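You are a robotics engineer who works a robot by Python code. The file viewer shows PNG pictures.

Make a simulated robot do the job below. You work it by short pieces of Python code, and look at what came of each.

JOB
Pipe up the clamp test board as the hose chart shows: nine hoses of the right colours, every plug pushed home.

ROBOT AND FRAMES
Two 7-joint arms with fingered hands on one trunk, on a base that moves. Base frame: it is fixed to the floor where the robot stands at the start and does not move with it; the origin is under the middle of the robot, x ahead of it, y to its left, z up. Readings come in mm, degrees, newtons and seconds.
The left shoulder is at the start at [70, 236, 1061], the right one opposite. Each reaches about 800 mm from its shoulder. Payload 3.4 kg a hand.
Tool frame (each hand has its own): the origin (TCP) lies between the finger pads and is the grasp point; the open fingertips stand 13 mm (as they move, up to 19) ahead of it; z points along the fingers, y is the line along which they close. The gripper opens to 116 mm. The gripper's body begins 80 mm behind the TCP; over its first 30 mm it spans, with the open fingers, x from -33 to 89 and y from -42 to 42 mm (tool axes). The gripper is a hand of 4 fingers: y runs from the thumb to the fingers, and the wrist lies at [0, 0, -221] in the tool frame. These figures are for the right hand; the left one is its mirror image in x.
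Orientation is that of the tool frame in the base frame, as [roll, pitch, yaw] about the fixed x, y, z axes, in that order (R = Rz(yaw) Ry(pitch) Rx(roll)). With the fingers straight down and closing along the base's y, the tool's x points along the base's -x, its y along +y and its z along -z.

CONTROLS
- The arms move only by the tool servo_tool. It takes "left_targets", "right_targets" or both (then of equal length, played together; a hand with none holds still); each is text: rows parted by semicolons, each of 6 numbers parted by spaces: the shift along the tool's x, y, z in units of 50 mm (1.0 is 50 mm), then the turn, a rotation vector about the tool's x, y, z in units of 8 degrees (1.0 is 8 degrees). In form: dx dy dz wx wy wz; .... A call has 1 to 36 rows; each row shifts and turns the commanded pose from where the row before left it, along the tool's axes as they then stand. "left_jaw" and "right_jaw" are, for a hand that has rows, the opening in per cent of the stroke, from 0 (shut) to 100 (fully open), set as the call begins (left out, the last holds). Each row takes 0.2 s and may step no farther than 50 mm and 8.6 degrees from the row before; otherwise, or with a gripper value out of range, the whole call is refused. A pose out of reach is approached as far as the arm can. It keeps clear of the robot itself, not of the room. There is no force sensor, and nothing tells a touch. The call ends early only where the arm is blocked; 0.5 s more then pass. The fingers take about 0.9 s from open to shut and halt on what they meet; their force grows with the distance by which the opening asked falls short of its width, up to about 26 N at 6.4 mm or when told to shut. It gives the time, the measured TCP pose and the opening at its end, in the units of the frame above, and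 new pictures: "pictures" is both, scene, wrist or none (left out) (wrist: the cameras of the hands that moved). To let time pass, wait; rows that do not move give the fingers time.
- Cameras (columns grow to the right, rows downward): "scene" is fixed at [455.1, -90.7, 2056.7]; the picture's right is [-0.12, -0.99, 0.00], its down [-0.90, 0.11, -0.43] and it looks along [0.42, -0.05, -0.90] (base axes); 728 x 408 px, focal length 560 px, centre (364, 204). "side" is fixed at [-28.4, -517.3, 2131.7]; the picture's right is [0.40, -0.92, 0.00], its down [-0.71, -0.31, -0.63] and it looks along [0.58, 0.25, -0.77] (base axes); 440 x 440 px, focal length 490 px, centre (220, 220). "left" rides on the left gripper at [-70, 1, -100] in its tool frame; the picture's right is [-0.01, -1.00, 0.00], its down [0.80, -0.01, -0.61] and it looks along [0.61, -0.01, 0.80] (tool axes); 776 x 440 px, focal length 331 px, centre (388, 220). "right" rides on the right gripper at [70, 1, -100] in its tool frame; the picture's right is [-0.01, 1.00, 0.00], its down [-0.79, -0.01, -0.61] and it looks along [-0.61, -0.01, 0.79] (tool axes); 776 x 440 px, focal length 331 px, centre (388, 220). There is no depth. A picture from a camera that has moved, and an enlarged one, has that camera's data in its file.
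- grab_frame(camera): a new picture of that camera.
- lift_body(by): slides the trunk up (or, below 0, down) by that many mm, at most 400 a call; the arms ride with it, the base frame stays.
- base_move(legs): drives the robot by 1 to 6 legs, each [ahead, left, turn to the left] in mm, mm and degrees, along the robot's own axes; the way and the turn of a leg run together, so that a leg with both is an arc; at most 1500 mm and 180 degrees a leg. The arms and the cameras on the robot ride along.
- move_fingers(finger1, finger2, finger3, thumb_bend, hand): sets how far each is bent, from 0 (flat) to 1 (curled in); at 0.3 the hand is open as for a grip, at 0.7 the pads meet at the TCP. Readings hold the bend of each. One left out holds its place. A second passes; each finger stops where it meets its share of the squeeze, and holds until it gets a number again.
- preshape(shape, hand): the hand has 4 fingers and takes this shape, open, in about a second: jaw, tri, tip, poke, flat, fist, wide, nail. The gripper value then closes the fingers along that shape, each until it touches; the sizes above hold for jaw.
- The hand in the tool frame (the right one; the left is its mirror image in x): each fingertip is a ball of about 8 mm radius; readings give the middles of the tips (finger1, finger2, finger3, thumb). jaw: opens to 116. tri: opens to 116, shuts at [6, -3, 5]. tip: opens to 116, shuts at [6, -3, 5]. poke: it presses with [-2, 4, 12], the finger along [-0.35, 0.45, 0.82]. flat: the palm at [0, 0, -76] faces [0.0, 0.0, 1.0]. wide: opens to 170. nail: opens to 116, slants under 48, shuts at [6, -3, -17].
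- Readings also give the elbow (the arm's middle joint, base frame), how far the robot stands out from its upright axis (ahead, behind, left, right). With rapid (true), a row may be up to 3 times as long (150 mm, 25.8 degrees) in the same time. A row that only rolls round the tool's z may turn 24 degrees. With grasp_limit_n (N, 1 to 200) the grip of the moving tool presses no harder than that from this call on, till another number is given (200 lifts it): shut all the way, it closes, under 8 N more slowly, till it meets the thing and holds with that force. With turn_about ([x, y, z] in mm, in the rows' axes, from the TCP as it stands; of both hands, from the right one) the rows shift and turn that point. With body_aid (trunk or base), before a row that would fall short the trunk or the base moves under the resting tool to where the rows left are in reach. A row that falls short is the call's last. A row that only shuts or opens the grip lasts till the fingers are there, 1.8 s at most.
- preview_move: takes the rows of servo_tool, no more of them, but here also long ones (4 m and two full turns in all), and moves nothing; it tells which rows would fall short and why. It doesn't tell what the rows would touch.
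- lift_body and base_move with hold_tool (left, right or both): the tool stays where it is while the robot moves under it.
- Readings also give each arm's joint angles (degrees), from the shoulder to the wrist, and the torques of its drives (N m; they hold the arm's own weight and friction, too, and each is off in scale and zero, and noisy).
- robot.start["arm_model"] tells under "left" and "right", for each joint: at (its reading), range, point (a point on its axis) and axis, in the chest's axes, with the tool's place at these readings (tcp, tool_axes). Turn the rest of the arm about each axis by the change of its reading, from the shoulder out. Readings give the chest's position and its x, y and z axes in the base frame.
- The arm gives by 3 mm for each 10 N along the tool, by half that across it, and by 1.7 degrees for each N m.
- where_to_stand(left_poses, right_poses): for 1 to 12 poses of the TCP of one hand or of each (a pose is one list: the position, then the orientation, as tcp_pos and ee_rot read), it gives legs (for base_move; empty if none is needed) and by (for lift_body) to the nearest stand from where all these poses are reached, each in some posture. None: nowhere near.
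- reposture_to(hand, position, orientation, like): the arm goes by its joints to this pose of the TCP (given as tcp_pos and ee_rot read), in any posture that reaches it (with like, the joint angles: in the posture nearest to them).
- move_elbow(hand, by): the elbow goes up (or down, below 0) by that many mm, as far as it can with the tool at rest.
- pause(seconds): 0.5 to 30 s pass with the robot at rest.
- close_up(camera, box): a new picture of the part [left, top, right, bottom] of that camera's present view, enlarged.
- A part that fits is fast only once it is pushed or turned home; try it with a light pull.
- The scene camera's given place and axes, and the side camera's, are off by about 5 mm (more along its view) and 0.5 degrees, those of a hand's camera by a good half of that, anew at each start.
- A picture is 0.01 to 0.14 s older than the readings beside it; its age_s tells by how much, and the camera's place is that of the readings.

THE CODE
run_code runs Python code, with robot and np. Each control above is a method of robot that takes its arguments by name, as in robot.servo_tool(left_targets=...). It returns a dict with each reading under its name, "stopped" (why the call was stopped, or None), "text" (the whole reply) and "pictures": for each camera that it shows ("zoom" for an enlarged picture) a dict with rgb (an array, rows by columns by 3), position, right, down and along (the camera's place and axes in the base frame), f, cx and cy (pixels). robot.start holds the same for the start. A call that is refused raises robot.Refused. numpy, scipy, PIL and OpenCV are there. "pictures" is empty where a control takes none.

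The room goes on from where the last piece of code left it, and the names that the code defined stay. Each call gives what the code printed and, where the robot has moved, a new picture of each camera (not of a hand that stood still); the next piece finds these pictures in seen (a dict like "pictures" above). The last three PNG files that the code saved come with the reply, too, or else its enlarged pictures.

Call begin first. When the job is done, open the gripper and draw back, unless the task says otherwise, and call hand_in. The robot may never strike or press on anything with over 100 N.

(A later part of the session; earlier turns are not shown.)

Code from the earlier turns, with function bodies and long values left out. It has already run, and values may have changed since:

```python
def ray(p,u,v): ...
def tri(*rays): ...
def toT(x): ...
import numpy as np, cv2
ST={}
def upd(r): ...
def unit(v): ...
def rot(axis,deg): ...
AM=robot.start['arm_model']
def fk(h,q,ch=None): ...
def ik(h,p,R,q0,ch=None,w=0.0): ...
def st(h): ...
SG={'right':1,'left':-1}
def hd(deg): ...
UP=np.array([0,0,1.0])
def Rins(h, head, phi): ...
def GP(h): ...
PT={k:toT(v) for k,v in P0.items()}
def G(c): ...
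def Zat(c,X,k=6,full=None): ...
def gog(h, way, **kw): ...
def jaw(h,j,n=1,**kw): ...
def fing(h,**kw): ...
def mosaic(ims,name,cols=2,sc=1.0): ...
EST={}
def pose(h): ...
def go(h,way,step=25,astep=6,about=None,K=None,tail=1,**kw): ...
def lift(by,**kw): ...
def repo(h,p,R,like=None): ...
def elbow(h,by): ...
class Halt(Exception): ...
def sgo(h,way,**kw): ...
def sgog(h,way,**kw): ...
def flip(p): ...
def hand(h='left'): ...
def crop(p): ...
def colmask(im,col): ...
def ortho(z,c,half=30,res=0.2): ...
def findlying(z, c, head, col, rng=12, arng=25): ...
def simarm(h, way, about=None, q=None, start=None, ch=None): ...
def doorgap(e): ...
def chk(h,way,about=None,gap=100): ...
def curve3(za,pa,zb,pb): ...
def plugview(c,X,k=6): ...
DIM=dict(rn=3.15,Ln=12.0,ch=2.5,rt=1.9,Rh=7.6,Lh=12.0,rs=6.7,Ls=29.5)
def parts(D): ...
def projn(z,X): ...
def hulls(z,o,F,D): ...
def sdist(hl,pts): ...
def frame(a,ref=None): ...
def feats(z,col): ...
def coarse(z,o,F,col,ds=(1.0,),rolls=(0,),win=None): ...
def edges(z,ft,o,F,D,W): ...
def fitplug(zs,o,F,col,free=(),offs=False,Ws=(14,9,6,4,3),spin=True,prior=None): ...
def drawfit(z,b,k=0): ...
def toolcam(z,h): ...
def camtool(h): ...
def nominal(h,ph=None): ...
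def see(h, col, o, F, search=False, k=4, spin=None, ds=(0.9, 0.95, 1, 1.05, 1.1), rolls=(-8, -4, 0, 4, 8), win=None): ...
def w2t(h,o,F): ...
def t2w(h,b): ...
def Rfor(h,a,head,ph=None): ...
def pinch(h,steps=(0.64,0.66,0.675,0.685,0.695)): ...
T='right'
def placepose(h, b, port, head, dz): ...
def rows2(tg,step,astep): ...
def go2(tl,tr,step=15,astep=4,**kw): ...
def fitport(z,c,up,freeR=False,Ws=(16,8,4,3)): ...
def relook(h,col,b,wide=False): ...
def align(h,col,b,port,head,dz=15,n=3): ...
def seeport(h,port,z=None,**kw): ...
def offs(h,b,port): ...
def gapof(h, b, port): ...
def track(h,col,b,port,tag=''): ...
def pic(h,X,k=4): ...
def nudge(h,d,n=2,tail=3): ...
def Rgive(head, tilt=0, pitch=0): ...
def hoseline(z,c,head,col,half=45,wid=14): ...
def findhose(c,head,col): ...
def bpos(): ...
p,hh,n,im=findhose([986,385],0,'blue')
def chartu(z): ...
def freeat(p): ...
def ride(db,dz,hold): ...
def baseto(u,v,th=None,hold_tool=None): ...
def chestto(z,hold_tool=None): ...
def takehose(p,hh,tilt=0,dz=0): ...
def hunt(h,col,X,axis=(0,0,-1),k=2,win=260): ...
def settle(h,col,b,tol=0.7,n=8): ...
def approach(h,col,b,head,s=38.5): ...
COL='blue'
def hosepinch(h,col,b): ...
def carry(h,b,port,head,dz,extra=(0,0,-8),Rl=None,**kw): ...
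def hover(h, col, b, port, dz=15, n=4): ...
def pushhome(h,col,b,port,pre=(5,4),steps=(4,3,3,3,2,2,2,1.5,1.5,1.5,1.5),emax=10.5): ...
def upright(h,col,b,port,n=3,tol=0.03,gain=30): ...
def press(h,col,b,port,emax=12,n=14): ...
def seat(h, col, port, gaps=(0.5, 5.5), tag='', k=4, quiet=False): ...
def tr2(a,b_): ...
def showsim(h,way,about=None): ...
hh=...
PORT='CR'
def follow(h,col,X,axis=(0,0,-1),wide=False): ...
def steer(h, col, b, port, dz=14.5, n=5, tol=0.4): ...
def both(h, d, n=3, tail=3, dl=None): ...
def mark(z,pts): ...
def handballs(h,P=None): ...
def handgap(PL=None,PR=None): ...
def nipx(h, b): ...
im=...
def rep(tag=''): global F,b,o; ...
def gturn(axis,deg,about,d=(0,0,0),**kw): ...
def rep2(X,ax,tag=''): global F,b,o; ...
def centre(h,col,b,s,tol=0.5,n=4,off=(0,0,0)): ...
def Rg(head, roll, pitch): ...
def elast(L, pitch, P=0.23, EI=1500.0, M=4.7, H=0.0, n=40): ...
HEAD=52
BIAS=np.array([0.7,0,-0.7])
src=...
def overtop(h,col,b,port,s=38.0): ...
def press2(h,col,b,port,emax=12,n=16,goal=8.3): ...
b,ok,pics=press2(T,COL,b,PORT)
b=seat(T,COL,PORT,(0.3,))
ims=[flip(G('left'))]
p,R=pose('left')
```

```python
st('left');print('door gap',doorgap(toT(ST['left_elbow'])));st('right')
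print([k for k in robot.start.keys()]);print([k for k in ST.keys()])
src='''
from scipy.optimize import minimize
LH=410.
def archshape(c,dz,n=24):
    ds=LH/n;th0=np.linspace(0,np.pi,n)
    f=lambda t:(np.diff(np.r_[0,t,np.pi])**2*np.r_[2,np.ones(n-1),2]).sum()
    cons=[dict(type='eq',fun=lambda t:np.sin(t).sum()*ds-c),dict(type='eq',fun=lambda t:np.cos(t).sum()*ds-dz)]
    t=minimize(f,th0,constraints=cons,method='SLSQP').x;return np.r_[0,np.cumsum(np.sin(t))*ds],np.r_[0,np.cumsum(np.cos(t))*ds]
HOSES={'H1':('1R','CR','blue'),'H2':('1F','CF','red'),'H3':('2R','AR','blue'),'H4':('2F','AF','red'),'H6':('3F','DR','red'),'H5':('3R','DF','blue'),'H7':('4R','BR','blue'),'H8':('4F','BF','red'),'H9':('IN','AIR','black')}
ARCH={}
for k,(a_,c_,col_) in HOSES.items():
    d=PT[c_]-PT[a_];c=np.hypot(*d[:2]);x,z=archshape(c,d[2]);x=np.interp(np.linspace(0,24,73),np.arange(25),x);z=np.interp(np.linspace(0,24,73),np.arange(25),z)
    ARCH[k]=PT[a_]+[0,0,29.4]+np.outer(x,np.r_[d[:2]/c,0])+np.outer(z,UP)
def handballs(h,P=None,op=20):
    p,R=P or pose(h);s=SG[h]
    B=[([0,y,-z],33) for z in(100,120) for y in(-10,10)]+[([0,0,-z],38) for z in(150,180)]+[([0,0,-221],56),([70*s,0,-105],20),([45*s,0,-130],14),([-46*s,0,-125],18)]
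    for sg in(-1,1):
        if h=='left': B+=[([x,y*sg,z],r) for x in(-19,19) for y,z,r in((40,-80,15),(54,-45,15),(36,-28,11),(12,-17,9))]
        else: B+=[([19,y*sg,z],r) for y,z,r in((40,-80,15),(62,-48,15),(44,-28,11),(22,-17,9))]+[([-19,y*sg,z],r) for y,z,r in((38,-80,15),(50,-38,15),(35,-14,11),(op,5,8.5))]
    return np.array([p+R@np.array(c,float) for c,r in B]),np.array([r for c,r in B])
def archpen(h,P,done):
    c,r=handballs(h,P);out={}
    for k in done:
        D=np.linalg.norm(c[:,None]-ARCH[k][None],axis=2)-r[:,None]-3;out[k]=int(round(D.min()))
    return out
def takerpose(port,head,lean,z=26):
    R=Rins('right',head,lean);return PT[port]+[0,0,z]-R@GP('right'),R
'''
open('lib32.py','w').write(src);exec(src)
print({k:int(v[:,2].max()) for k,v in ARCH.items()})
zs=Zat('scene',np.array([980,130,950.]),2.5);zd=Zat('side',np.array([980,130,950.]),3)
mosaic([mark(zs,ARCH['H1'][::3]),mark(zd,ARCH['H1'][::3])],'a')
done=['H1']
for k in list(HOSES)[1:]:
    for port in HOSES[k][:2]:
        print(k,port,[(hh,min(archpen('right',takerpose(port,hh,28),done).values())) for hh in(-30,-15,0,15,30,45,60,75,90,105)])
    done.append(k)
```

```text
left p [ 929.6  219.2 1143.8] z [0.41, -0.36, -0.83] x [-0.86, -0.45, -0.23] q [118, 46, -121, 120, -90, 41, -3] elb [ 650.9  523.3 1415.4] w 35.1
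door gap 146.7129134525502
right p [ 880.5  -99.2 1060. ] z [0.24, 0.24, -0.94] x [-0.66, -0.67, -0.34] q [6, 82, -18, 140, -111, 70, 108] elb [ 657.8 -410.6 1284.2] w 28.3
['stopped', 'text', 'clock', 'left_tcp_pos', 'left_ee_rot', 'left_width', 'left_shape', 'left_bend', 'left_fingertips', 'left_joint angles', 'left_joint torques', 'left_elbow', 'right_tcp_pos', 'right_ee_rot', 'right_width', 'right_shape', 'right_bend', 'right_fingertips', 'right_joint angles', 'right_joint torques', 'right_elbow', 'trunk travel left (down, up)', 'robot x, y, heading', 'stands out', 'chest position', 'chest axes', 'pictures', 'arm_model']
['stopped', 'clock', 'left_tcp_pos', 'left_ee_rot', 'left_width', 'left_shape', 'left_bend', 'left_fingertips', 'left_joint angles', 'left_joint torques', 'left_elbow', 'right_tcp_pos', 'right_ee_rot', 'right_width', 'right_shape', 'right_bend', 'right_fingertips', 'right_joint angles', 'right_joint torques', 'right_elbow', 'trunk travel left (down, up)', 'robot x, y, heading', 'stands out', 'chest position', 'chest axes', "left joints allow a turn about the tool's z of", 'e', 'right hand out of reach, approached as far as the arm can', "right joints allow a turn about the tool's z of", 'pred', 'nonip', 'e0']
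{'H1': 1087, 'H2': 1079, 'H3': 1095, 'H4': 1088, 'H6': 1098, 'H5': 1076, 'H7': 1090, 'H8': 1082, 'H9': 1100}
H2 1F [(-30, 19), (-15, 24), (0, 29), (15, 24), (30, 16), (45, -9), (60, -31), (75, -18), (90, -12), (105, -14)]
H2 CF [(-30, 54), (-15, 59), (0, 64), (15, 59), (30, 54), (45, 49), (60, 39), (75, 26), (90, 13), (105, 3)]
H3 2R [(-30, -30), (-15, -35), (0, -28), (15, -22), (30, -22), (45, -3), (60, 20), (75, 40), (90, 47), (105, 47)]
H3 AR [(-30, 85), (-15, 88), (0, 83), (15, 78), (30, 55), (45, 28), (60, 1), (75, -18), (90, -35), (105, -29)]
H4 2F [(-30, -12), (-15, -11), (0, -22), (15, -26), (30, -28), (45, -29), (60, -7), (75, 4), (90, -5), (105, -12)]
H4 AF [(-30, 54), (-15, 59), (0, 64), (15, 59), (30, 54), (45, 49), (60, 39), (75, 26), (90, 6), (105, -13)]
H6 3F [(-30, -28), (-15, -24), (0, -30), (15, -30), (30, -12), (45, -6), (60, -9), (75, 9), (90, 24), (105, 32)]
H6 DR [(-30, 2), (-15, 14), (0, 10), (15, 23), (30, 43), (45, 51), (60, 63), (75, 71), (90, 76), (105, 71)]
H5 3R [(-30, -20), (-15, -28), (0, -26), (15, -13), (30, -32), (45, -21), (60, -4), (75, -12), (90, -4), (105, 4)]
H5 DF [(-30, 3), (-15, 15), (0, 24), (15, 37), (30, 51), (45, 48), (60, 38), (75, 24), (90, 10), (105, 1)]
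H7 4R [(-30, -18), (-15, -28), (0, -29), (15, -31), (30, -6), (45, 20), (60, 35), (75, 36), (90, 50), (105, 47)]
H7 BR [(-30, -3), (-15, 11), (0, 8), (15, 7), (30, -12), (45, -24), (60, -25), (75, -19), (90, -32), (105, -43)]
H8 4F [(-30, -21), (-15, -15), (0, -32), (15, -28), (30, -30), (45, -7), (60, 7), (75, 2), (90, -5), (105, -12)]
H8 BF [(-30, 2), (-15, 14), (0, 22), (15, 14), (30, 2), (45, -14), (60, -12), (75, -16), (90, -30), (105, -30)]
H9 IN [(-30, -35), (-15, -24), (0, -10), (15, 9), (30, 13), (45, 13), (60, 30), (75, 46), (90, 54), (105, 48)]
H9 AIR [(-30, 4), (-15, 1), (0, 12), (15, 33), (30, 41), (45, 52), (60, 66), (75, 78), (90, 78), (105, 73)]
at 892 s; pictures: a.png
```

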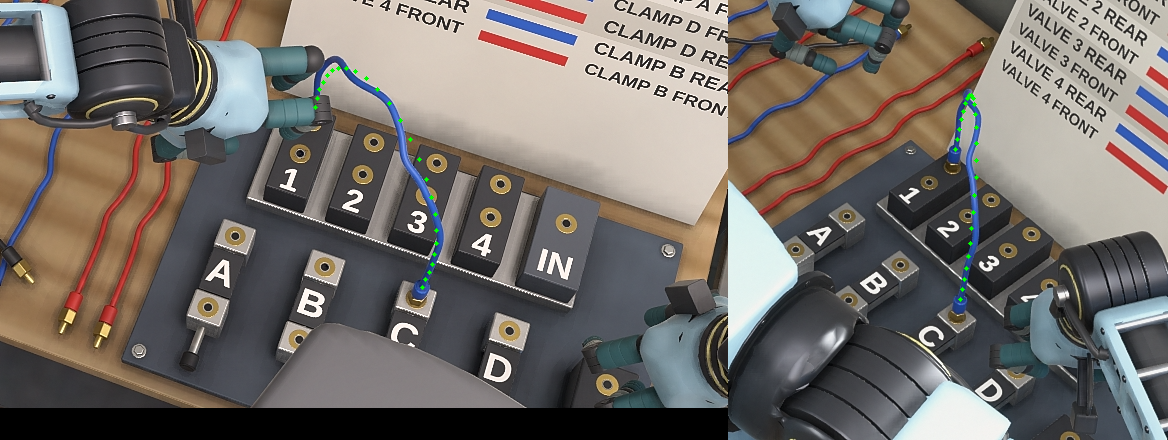

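```python
print(ST['trunk travel left (down, up)'])
src='''
from scipy.optimize import brentq
from functools import lru_cache
@lru_cache(None)
def elast(L,pitch,H=0.0,P=0.23,EI=1150.,M=4.7,n=40):
    def sim(the):
        th=the;m=-M*np.sin(th);x=y=0;ds=L/n
        for i in range(n):
            th2=th-m/EI*ds/2;x+=np.sin(th2)*ds;y+=np.cos(th2)*ds;m-=(P*np.sin(th2)+H*np.cos(th2))*ds;th=th2-m/EI*ds/2
        return th,x,y
    t=-np.arctan2(H,P)
    while sim(t)[0]<np.radians(90-pitch): t+=0.02
    the=brentq(lambda a:sim(a)[0]-np.radians(90-pitch),t-0.02,t);r=sim(the);return np.array([r[1],r[2],np.degrees(the)])
def plumbshift(L,pitch):
    H=brentq(lambda h:elast(L,pitch,h)[2],0,0.5);return elast(L,pitch,H)-elast(L,pitch),H
def giverpose(port,first,L,gh,roll,pitch,hover=15,fr=0.0):
    # first: the leg on the camera side goes to the port. pitch>0 raises the camera side
    pi=-pitch if first else pitch;e=elast(L,pi)+(plumbshift(L,pi)[0]*fr if fr else 0);sg=-1 if first else 1;R=Rg(gh,roll,pitch)
    near=PT[port]+sg*hd(gh)*e[0]+[0,0,hover+29.4+e[1]];return near-R@np.array([19.*sg,0,-16.]),R
def chartgap(h,P):
    c,r=handballs(h,P);g=np.where((c[:,1]<252+r)&(c[:,2]<1320),(chartu(c[:,2])-c[:,0])*0.94-r,1290-c[:,0]-r);return int(g.min())
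def bestq(h,P,ch=None,q0=None):
    rg=np.array(AM[h]['range']);q,e=ik(h,P[0],P[1],np.array(ST[h+'_joint angles'] if q0 is None else q0,float),ch,1.0)
    return int(np.minimum(q-rg[:,0],rg[:,1]-q).min()) if e<2 else -int(e),np.round(q).astype(int).tolist(),fk(h,q,ch)[2][3].round().tolist()
'''
open('lib33.py','w').write(src);exec(src)
for L in(130,170,200):
    for pi in(-30,-15,0,15,30): print(L,pi,elast(L,pi).round(),plumbshift(L,pi)[0].round(),round(plumbshift(L,pi)[1],2))
print('H2 first')
for gh in(-90,-60,-40):
  for ro in(0,20,40):
    for pi in(-25,0):
        P=giverpose('1F',True,200,gh,ro,pi,fr=0.5);print(gh,ro,pi,P[0].round(),[handgap(P,takerpose('1F',t,28,36))[0] for t in(-10,10,30)],archpen('left',P,['H1']),chartgap('left',P),bestq('left',P,q0=[96,25,-110,90,-90,55,0]))
```

```text
[-836.0, 104.0]
130 -30 [105.  54.  33.] [-41.  31. -33.] 0.25
130 -15 [98. 71. 28.] [-38.  24. -28.] 0.21
130 0 [88. 86. 23.] [-34.  18. -23.] 0.18
130 15 [76. 99. 19.] [-30.  12. -19.] 0.14
130 30 [ 63. 110.  15.] [-25.   8. -15.] 0.11
170 -30 [114.  97.  19.] [-35.  19. -19.] 0.12
170 -15 [105. 113.  16.] [-32.  15. -16.] 0.1
170 0 [ 94. 127.  13.] [-28.  11. -13.] 0.08
170 15 [ 81. 140.  11.] [-24.   8. -11.] 0.07
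170 30 [ 67. 150.   9.] [-20.   5.  -9.] 0.05
200 -30 [117. 128.  12.] [-29.  13. -12.] 0.07
200 -15 [108. 144.  10.] [-26.  11. -10.] 0.06
200 0 [ 96. 158.   9.] [-23.   8.  -9.] 0.05
200 15 [ 83. 170.   7.] [-19.   6.  -7.] 0.04
200 30 [ 68. 181.   6.] [-16.   4.  -6.] 0.03
H2 first
-90 0 -25 [1026.  288. 1128.] [7.0, 32.0, 52.0] {'H1': 92} 115 (20, [101, 2, -112, 52, -88, 95, -144], [765.0, 347.0, 1370.0])
-90 0 0 [1026.  304. 1101.] [22.0, 55.0, 82.0] {'H1': 111} 176 (20, [94, 19, -99, 59, -83, 85, -151], [747.0, 425.0, 1343.0])
-90 20 -25 [1021.  288. 1129.] [21.0, 40.0, 60.0] {'H1': 95} 103 (-22, [92, -16, -117, 11, -81, 108, -163], [765.0, 263.0, 1327.0])
-90 20 0 [1021.  304. 1102.] [34.0, 64.0, 89.0] {'H1': 109} 109 (-14, [88, -4, -89, 13, -89, 105, -172], [770.0, 315.0, 1322.0])
-90 40 -25 [1016.  287. 1132.] [41.0, 55.0, 70.0] {'H1': 95} 43 (-67, [94, -16, -146, 11, -47, 115, -163], [767.0, 271.0, 1323.0])
-90 40 0 [1016.  304. 1105.] [52.0, 78.0, 90.0] {'H1': 104} 39 (-61, [87, -5, -89, 12, -88, 115, -172], [770.0, 313.0, 1317.0])
-60 0 -25 [ 982.  277. 1128.] [-17.0, -4.0, 19.0] {'H1': 94} 162 (14, [103, 0, -118, 50, -73, 101, -116], [765.0, 341.0, 1378.0])
-60 0 0 [ 974.  290. 1101.] [-30.0, 4.0, 39.0] {'H1': 113} 192 (32, [98, 28, -102, 80, -82, 83, -110], [726.0, 463.0, 1357.0])
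-60 20 -25 [ 977.  273. 1129.] [3.0, 13.0, 31.0] {'H1': 101} 121 (-12, [93, -13, -126, 12, -58, 115, -134], [768.0, 278.0, 1326.0])
-60 20 0 [ 969.  287. 1102.] [-12.0, 19.0, 50.0] {'H1': 113} 166 (21, [96, 18, -106, 54, -61, 94, -127], [748.0, 421.0, 1348.0])
-60 40 -25 [ 974.  270. 1132.] [17.0, 33.0, 48.0] {'H1': 104} 67 (-46, [97, -8, -147, 20, -23, 115, -131], [770.0, 312.0, 1338.0])
-60 40 0 [ 965.  284. 1105.] [8.0, 38.0, 65.0] {'H1': 111} 139 (-12, [88, -1, -115, 11, -44, 114, -145], [769.0, 335.0, 1306.0])
-40 0 -25 [ 958.  257. 1128.] [-30.0, -17.0, -4.0] {'H1': 88} 158 (12, [103, 0, -119, 50, -64, 103, -97], [765.0, 339.0, 1379.0])
-40 0 0 [ 947.  266. 1101.] [-51.0, -30.0, 4.0] {'H1': 104} 201 (33, [99, 30, -103, 88, -82, 82, -83], [721.0, 468.0, 1361.0])
-40 20 -25 [ 955.  252. 1129.] [-17.0, 3.0, 13.0] {'H1': 94} 136 (0, [94, -8, -120, 18, -51, 115, -110], [770.0, 301.0, 1333.0])
-40 20 0 [ 943.  262. 1102.] [-34.0, -12.0, 19.0] {'H1': 108} 180 (29, [95, 29, -101, 74, -64, 85, -98], [726.0, 465.0, 1344.0])
-40 40 -25 [ 953.  248. 1132.] [-7.0, 17.0, 33.0] {'H1': 98} 124 (-20, [95, -5, -147, 19, -10, 115, -112], [770.0, 325.0, 1330.0])
-40 40 0 [ 940.  259. 1105.] [-21.0, 8.0, 38.0] {'H1': 109} 159 (20, [91, 23, -104, 53, -44, 95, -112], [740.0, 441.0, 1325.0])
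at 892 s; pictures: none, as the robot has not moved
```

```python
DONE=['H1']
sgo('right',[(np.array([870,-90,1100.]),Rins('right',40,20))],step=20)
jaw('left',15)
sgo('left',[(np.array([1000,350,1080.]),Rgive(0,15,25))],step=20)
chestto(1250,'both')
sgo('left',[(np.array([1027,352,925.]),Rgive(0,0,25))],step=20);st('left')
p,hh,n,im=findhose([1023,350],0,'red');print(p,hh,n)
mosaic([G('left'),im],'a')
```

```text
Traceback (most recent call last):
  File "code129", line 2, in <module>
    sgo('right',[(np.array([870,-90,1100.]),Rins('right',40,20))],step=20)
    ~~~^^^^^^^^^^^^^^^^^^^^^^^^^^^^^^^^^^^^^^^^^^^^^^^^^^^^^^^^^^^^^^^^^^^
Halt: right hand would fall short: row 1 (row 1: joint 4 at its end (1 is at the shoulder); short by 6.0 mm and 1.0 degrees; the last pose is in reach with the trunk moved by 50.0 mm; with body_aid the robot looks for a place from which the rows are in reach) of 1
at 892 s; pictures: scene, side
```

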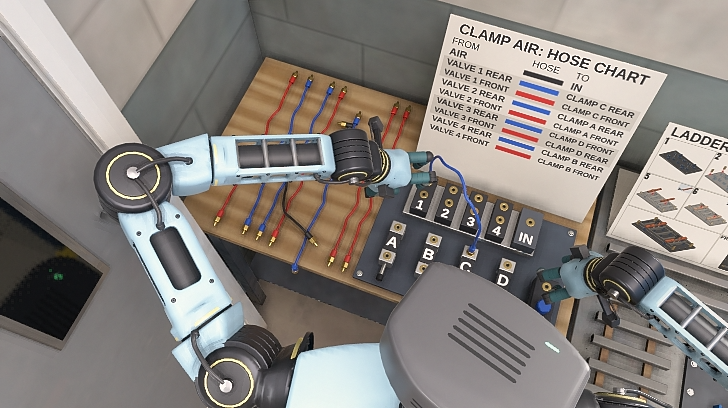

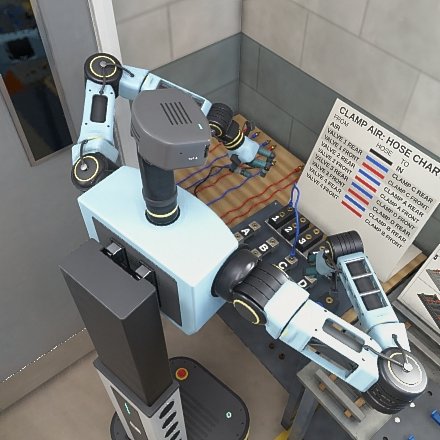

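```python
PARK=(np.array([990,-110,1110.]),Rins('right',40,25))
sgo('right',[PARK],step=20);st('right')
jaw('left',15)
sgo('left',[(np.array([1000,350,1080.]),Rgive(0,15,25))],step=20)
chestto(1250)
sgo('left',[(np.array([1027,352,925.]),Rgive(0,0,25))],step=20);st('left')
p,hh,n,im=findhose([1023,350],0,'red');print(p,hh,n)
mosaic([G('left'),im],'a')
```

```text
right p [ 990.2 -110.1 1110. ] z [0.32, 0.27, -0.91] x [-0.7, -0.58, -0.42] q [27, 64, -22, 121, -110, 83, 99] elb [ 701.3 -373.8 1226.7] w 28.3
left p [1026.5  351.9  924.8] z [0.42, 0.0, -0.91] x [-0.91, 0.0, -0.42] q [98, 36, -123, 89, -104, 44, -38] elb [ 700.7  496.5 1266.1] w 16.9
[1023.   350.2  855. ] -3.8793480930917346 31
at 901 s; pictures: scene, right, left, side, a.png
```

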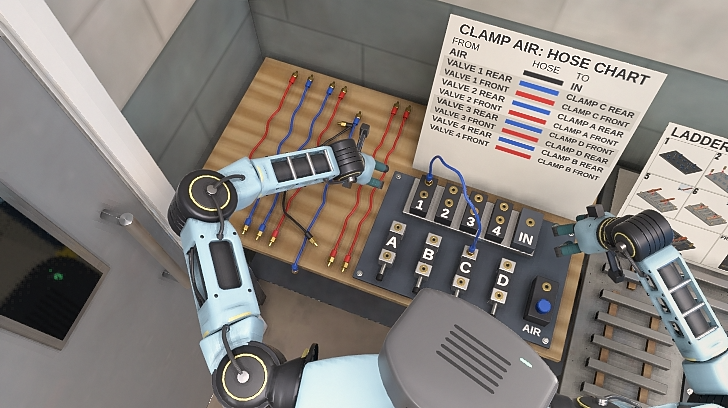

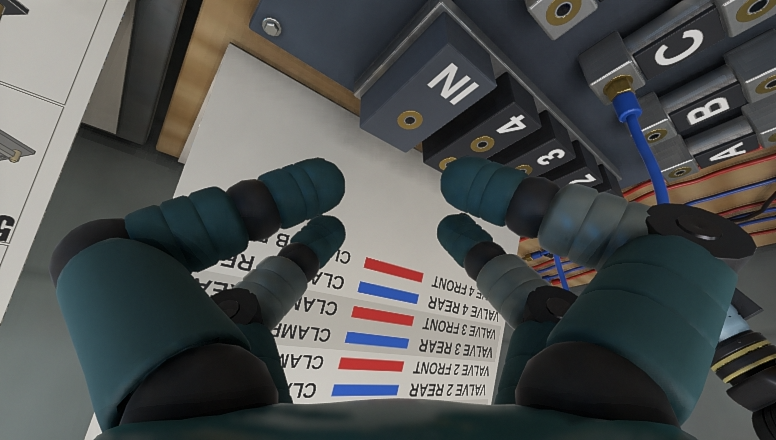

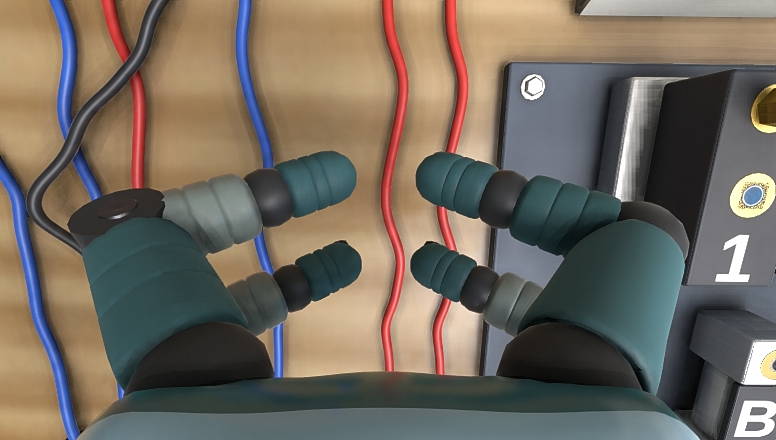

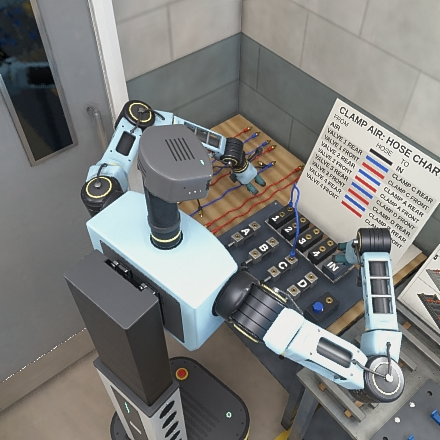

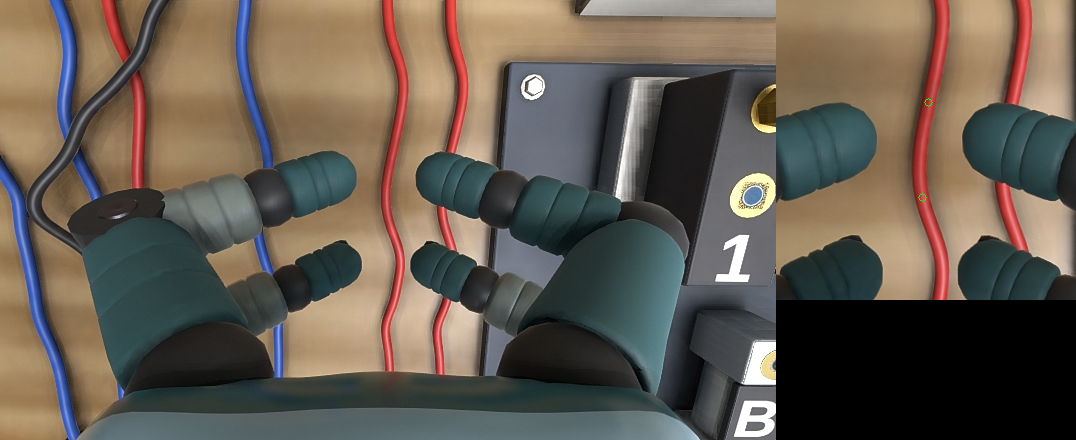

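```python
COL='red';ims=takehose(p,hh,0,0);mosaic(ims,'a')
```

```text
down e [-0.8 -0.2  0.8]
[[-19.3, 6.2, -14.5], [18.8, 6.9, -14.5], [18.9, -7.3, -15.2], [-19.7, -6.0, -14.3]]
[[-19.5, 7.2, -16.6], [18.4, 7.1, -16.4], [19.1, -6.7, -16.2], [-18.9, -6.6, -16.1]]
at 908 s; pictures: scene, left, side, a.png
```

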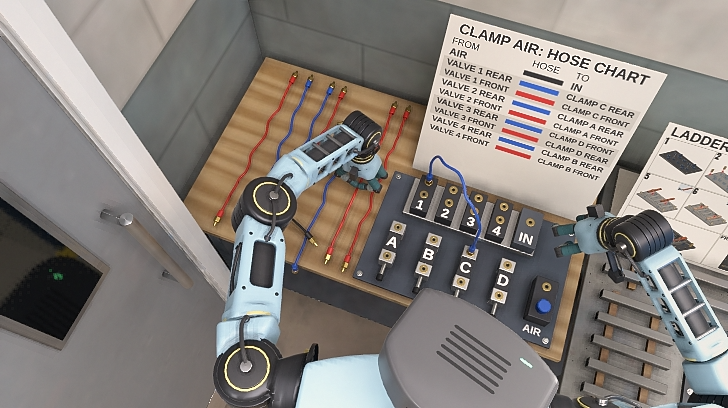

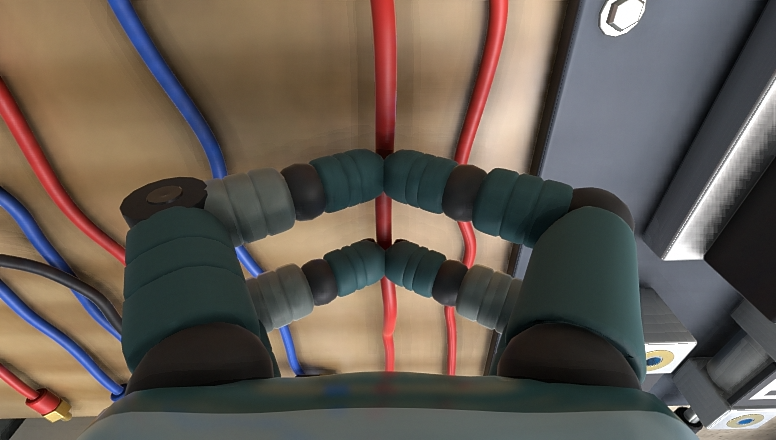

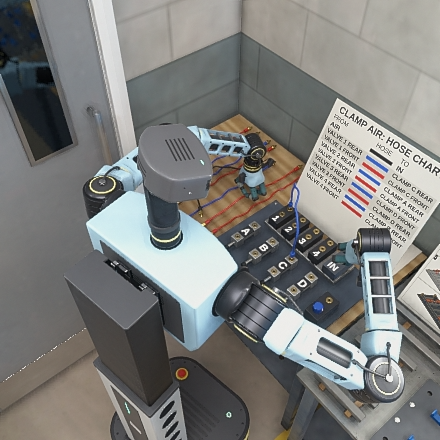

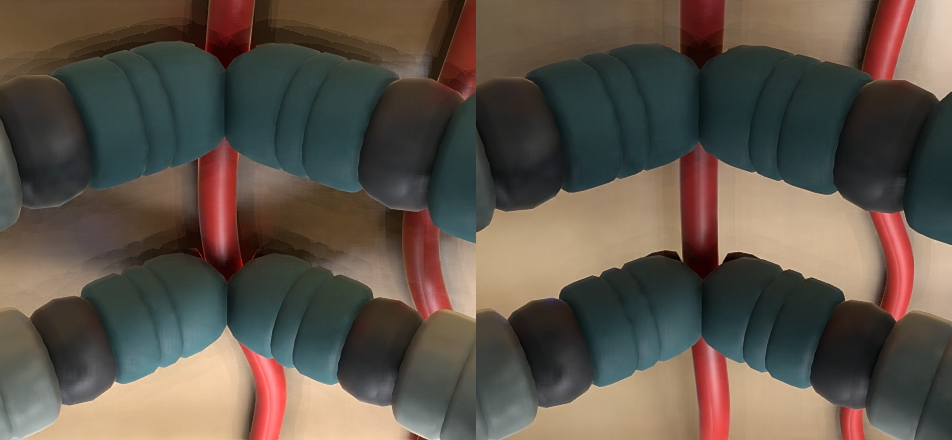

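```python
p0,R0=pose('left')
sgo('left',[(p0+[-10,5,130],Rg(0,0,0))],step=9)
chestto(1340)
sgo('left',[(np.array([1005,365,1150.]),Rg(0,10,0))],step=9);upd(robot.pause(seconds=1));st('left')
X=np.array([1005,365,1050.]);zs=Zat('scene',X,2.5);zd=Zat('side',X,3)
mosaic([zs,zd],'a')
```

```text
left p [1004.3  364.3 1149.8] z [0.0, -0.17, -0.98] x [-1.0, -0.0, -0.0] q [104, 34, -108, 67, -66, 81, -70] elb [ 705.7  483.9 1387.5] w 0.0
at 919 s; pictures: scene, right, left, side, a.png
```

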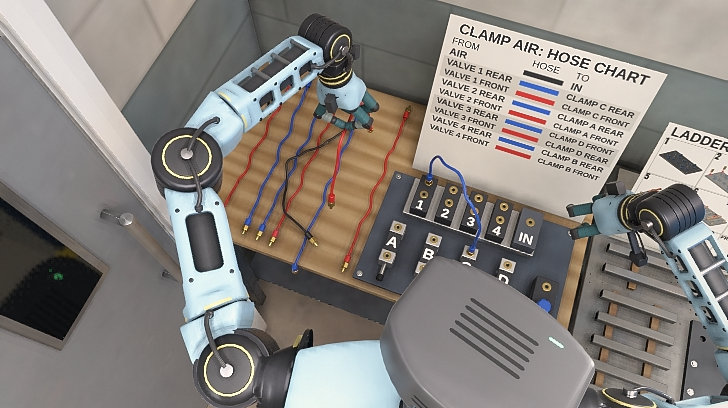

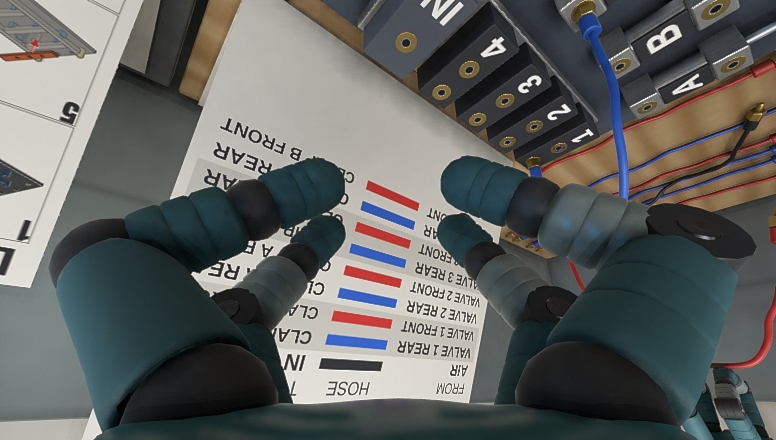

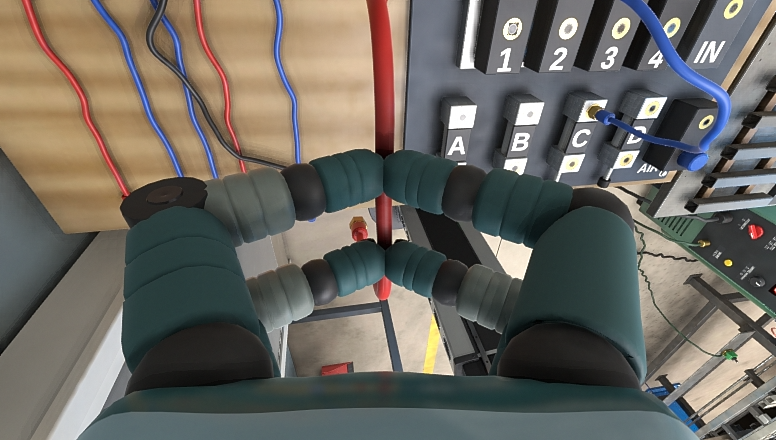

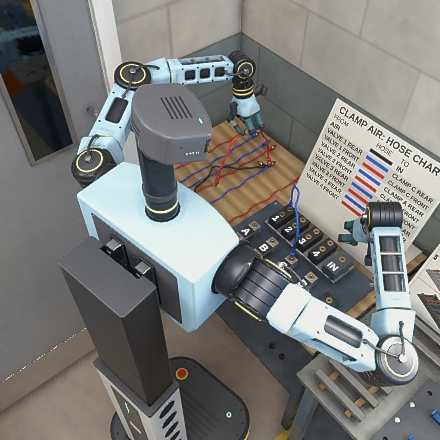

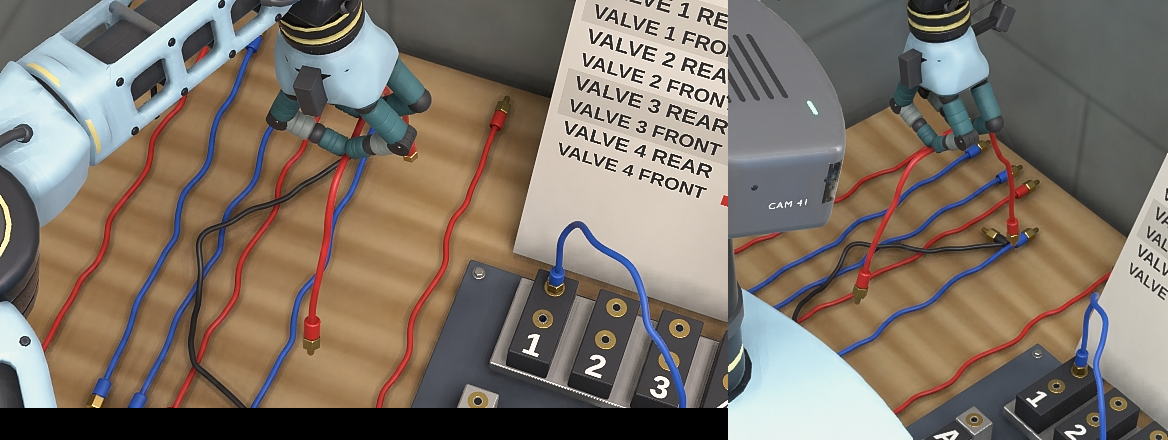

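```python
pl,Rl=pose('left')
za=Zat('scene',np.array([875,365,1030.]),7);zb=Zat('side',np.array([875,365,1030.]),7)
a1=tr2((313,318),(865,273));a2=tr2((310,354),(858,302));print(a1,a2,np.degrees(np.arccos(unit(a1[0]-a2[0])[2])))
print('second leg: near finger - top',pl+Rl@[19,0,-12]-a1[0])
b1=tri(ray(zs,410,155),ray(zd,1013-728,238));print(b1);print('first leg hex',pl+Rl@[-19,0,-12]-b1[0])
print(elast(165,0),elast(207,0),elast(165,0,EI=1700.),elast(207,0,EI=1700.))
mosaic([za,zb],'a')
```

```text
(array([ 895.8,  368.7, 1037.3]), [1.4201994127974324, 1.4201994127975819]) (array([ 881. ,  365.8, 1004. ]), [1.0047914371473885, 1.0047914371477693]) 24.359854988975073
second leg: near finger - top [ 89.5  -2.4 124.3]
(array([1115.4,  365.7,  959.1]), [4.6950586336631535, 4.695058633663214])
first leg hex [-92.2   0.8 202.6]
[ 93.5 122.1  14.3] [ 96.7 165.    7.9] [109.2 111.   22.6] [115.  154.7  13.9]
at 921 s; pictures: a.png
```

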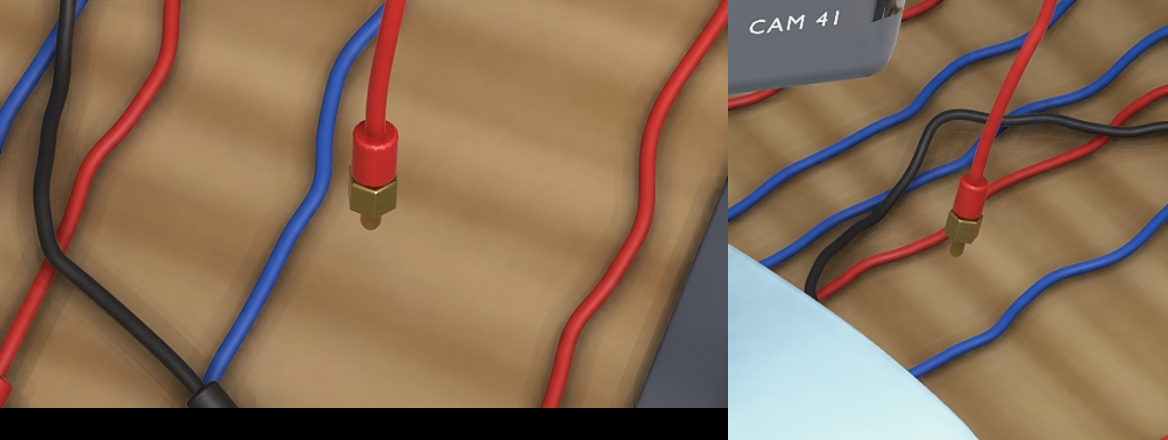

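```python
PORT='1F';HEAD=18;GH=-80
PL=giverpose(PORT,True,215,GH,5,-15,hover=55);print(PL[0])
sgo('left',[(PL[0]+[0,65,0],PL[1])],step=10,astep=3)
Rr=Rins('right',HEAD,24)
way=[(np.array([900,-60,1130.]),Rins('right',25,24)),(np.array([835,90,1110.]),Rr),(np.array([850,150,1030.]),Rr),(PT[PORT]-hd(HEAD)*70+[0,0,72]-Rr@GP('right'),Rr)]
p0=pose('right')
for k in range(len(way)):
    a_=p0 if k==0 else way[k-1]
    print([min(archpen('right',(a_[0]+(way[k][0]-a_[0])*f,way[k][1]),DONE).values()) for f in(.25,.5,.75,1)],handgap(PL,way[k]))
showsim('right',way)
```

```text
[1006.4  304.  1170.2]
[155, 146, 139, 134] (249.0, 7, 23)
[110, 96, 96, 98] (169.0, 11, 23)
[86, 80, 75, 72] (143.0, 11, 9)
[50, 34, 28, 20] (93.0, 11, 6)
right q [46, 13, -70, 95, -154, 87, 152] margin 0 err 0 elb [ 786. -152. 1156.] wr [ 855.  144. 1182.] | every row is in reach
at 928 s; pictures: scene, left, side
```

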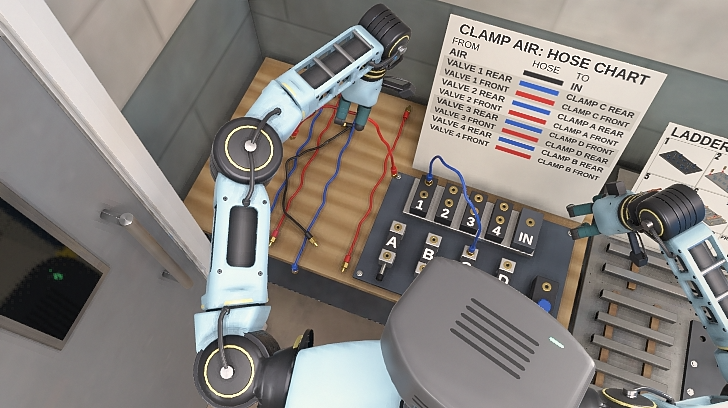

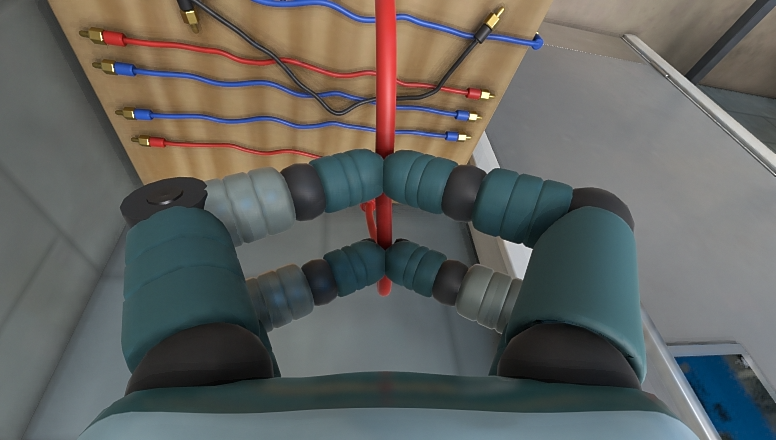

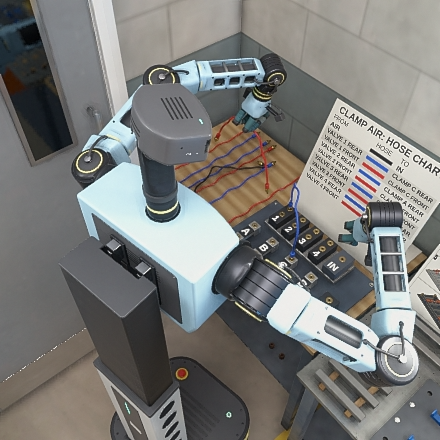

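```python
HEAD=25;Rr=Rins('right',HEAD,24)
way=[(np.array([920,-50,1130.]),Rins('right',30,24)),(np.array([860,90,1110.]),Rr),(np.array([875,150,1030.]),Rr),(PT[PORT]-hd(HEAD)*75+[0,0,72]-Rr@GP('right'),Rr)]
print([min(archpen('right',w,DONE).values()) for w in way])
sgo('right',way,step=20);st('right')
sgo('left',[(PL[0]+[0,12,0],PL[1])],step=5,tail=3);upd(robot.pause(seconds=2))
b=hunt(T,COL,PT[PORT]+[0,12,55],(0,-0.2,-1));print(b['txt']);b=settle(T,COL,b);o,F=t2w(T,b);print(o-PT[PORT],F[:,2].round(3).tolist())
mosaic([flip(G('right')),b['pic']],'a')
```

```text
[121, 76, 45, 4]
right p [938.9 161.  978.9] z [0.37, 0.17, -0.91] x [-0.82, -0.39, -0.41] q [46, 18, -70, 100, -151, 84, 145] elb [ 782.7 -175.6 1157.8] w 28.3
s 6.1 n -81.4 y 19.2 phi 30.3 yaw -7.2 fit 198/232 sc 0.79
  settled amp 0.3 after 0 s 5.4 n -80.5 y 18.0 phi 30.7 yaw -7.5 fit 196/233 sc 0.78
[-5.8 19.2 54.1] [-0.048, -0.17, -0.984]
at 942 s; pictures: scene, right, left, side, a.png
```

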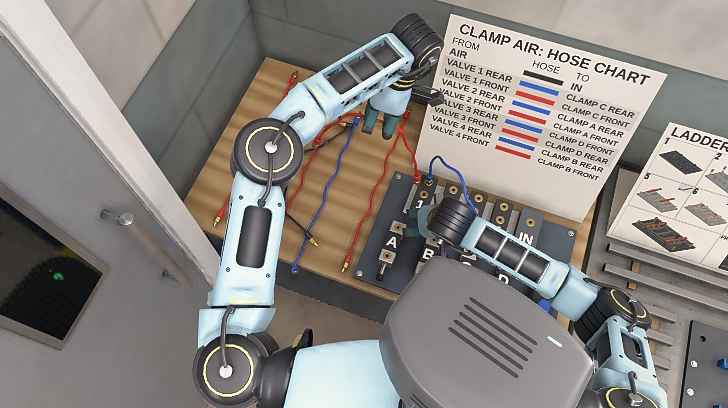

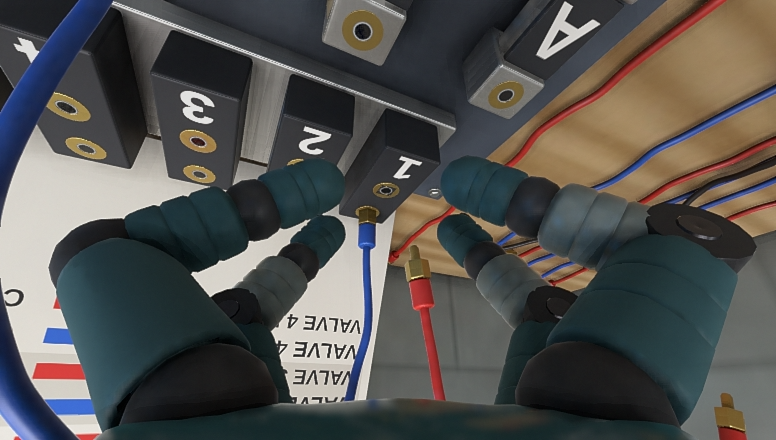

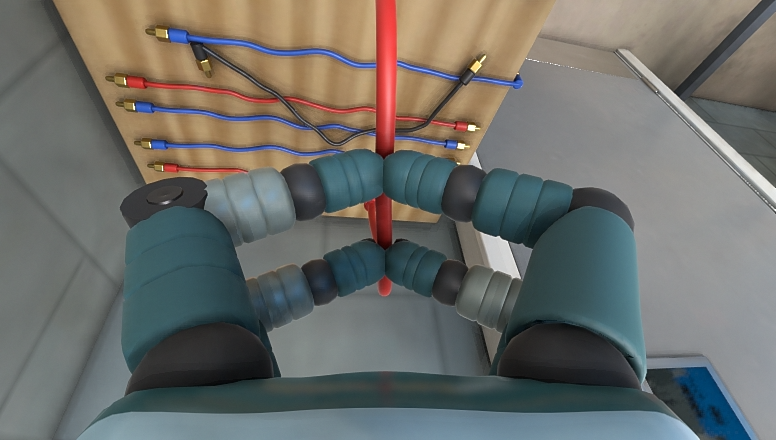

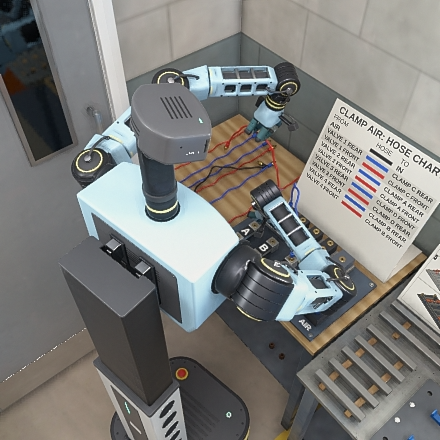

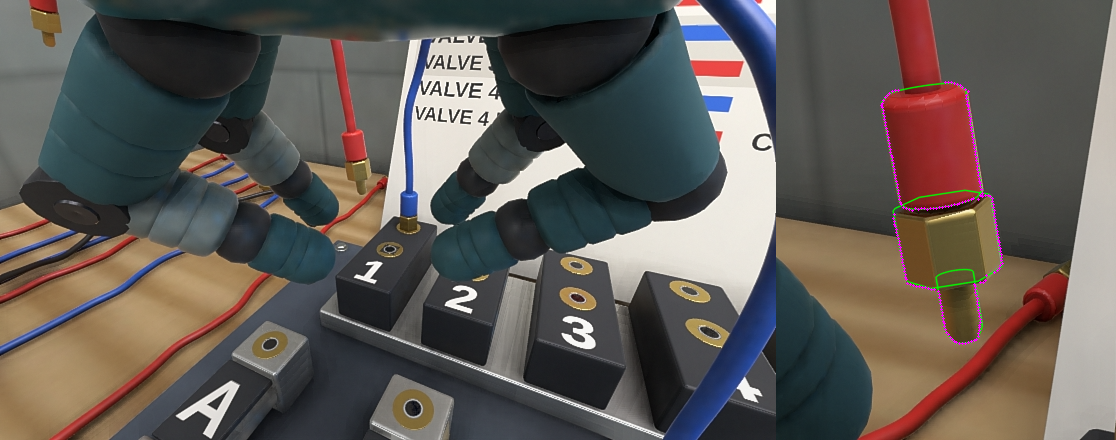

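```python
src='''
def Qax(a,f=1.0):
    ax=np.cross(-UP,a);return np.eye(3) if np.linalg.norm(ax)<1e-6 else rot(ax,f*np.degrees(np.arccos(-a[2])))
def Rtake(a,head,lean=29,minlean=13):
    # tool attitude for the pinch: as it will be at the port, turned with the plug
    pit=np.degrees(np.arcsin(-(a@hd(head))));return Qax(a)@Rins('right',head,max(lean,min(pit+minlean,38)))
def grabplug(h,col,b,head,lean=29,back=32):
    o,F=t2w(h,b);a=F[:,2];R=Rtake(a,head,lean);g=o-a*21
    P=(g-R@GP(h),R);hg=handgap(PR=P);print('  handgap',hg,'arches',archpen(h,P,DONE))
    if hg[0]<6: raise Halt('hands too near')
    sgog(h,[(g-hd(head)*back,R)],step=12,astep=4,tail=2)
    b=follow(h,col,o,a,wide=True);b=settle(h,col,b);o,F=t2w(h,b);g=o-F[:,2]*21
    if b['n']<130: raise Halt('poor fit '+b['txt'])
    gog(h,[(g-hd(head)*4,R)],step=7,K=0.3,tail=2)
    b=follow(h,col,o,F[:,2]);b=centre(h,col,b,21.5)
    if b['n']<150: raise Halt('poor fit '+b['txt'])
    pics=[b['pic']];pinch(h,(0.65,0.665,0.678));upd(robot.pause(seconds=1.2));b=see(h,col,b['o'],b['F'],spin=False);print('  pinched',b['txt'])
    return b,pics+[b['pic']]
def held(b):
    d=GP('right')-b['o'];a=b['a'];n=unit(np.cross([0,1,0],a));return abs(-d@n-0.6)<3.2 and 16<-d@a<26.5 and b['n']>110
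def standup(h,col,b,port,head,k,dz=22,extra=(0,0,0)):
    a=t2w(h,b)[1][:,2];tl=np.degrees(np.arccos(-a[2]));sh=np.r_[unit(a[:2])*k*tl,0.28*k*tl];o=t2w(h,b)[0]
    p,R=placepose(h,b,port,head,dz);pl,R0=pose('left');p0,Rp=pose(h)
    d=(p+R@GP(h))-(p0+Rp@GP(h));PL=(pl+d+sh+np.array(extra,float),R0);hg=handgap(PL,(p,R));print('  shift',sh,'handgap',hg,'arches',archpen(h,(p,R),DONE))
    if hg[0]<6: raise Halt('hands too near')
    go2(PL,(p,R),step=6,astep=2);b=see(h,col,b['o'],b['F'],spin=False);print('  stood',b['txt'],t2w(h,b)[1][:,2].round(3).tolist())
    if not held(b): raise Halt('plug not held')
    return b
def align2(h,col,b,port,dz=14.3,n=5):
    for i in range(n):
        b=see(h,col,b['o'],b['F'],spin=False)
        if not held(b): raise Halt('plug not held '+b['txt'])
        sh,tp,a,q,c=offs(h,b,port);print('  ',b['txt'],'| tip',tp,'axis',np.round(a[:2],3).tolist(),q);ez=tp[2]-(dz-DIM['Ln'])
        if np.hypot(*tp[:2])<0.5 and np.hypot(*a[:2])<0.03 and abs(ez)<1.5: return b,True
        g=0.9 if np.hypot(*tp[:2])>1.6 else 0.6;d=-np.r_[tp[:2]*g,ez*0.8]
        if np.hypot(*a[:2])>0.03:
            p,R=pose(h);Rn=rot(np.cross(a,-UP),np.degrees(np.arccos(-a[2])))@R;tip=b['o']+b['a']*DIM['Ln'];go(h,[(p+R@tip+d-Rn@tip,Rn)],step=4,astep=2,K=0,tail=3)
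            nudge('left',np.r_[a[:2]*60,0]+d,3)
        elif np.linalg.norm(d)>3: both(h,d,3)
        else: nudge(h,d,1)
    b=see(h,col,b['o'],b['F'],spin=False);sh,tp,a,q,c=offs(h,b,port);print('  ',b['txt'],'| tip',tp,'axis',np.round(a[:2],3).tolist(),q)
    return b,np.hypot(*tp[:2])<0.8 and np.hypot(*a[:2])<0.05
'''
open('lib34.py','w').write(src);exec(src)
d=np.array([3,-12,-14.]);nudge('left',d,6);b=follow(T,COL,o+d,F[:,2],wide=True)
b,pics=grabplug(T,COL,b,HEAD);print(held(b))
mosaic([flip(G('right'))]+pics,'a',3)
```

```text
handgap (22.0, 11, 6) arches {'H1': 12}
  settled amp 0.5 after 1 s 19.2 n -31.5 y -1.0 phi 26.2 yaw -0.2 fit 230/280 sc 0.79
  centred s 20.8 n 0.9 y -0.4 phi 27.6 yaw -0.1 fit 264/333 sc 0.71
tips [[-19.1, 12.6, 4.1], [-19.0, -12.8, 3.9]]
  pinched s 20.2 n 2.7 y 0.3 phi 23.6 yaw -1.1 fit 169/281
True
at 962 s; pictures: scene, right, left, side, a.png
```

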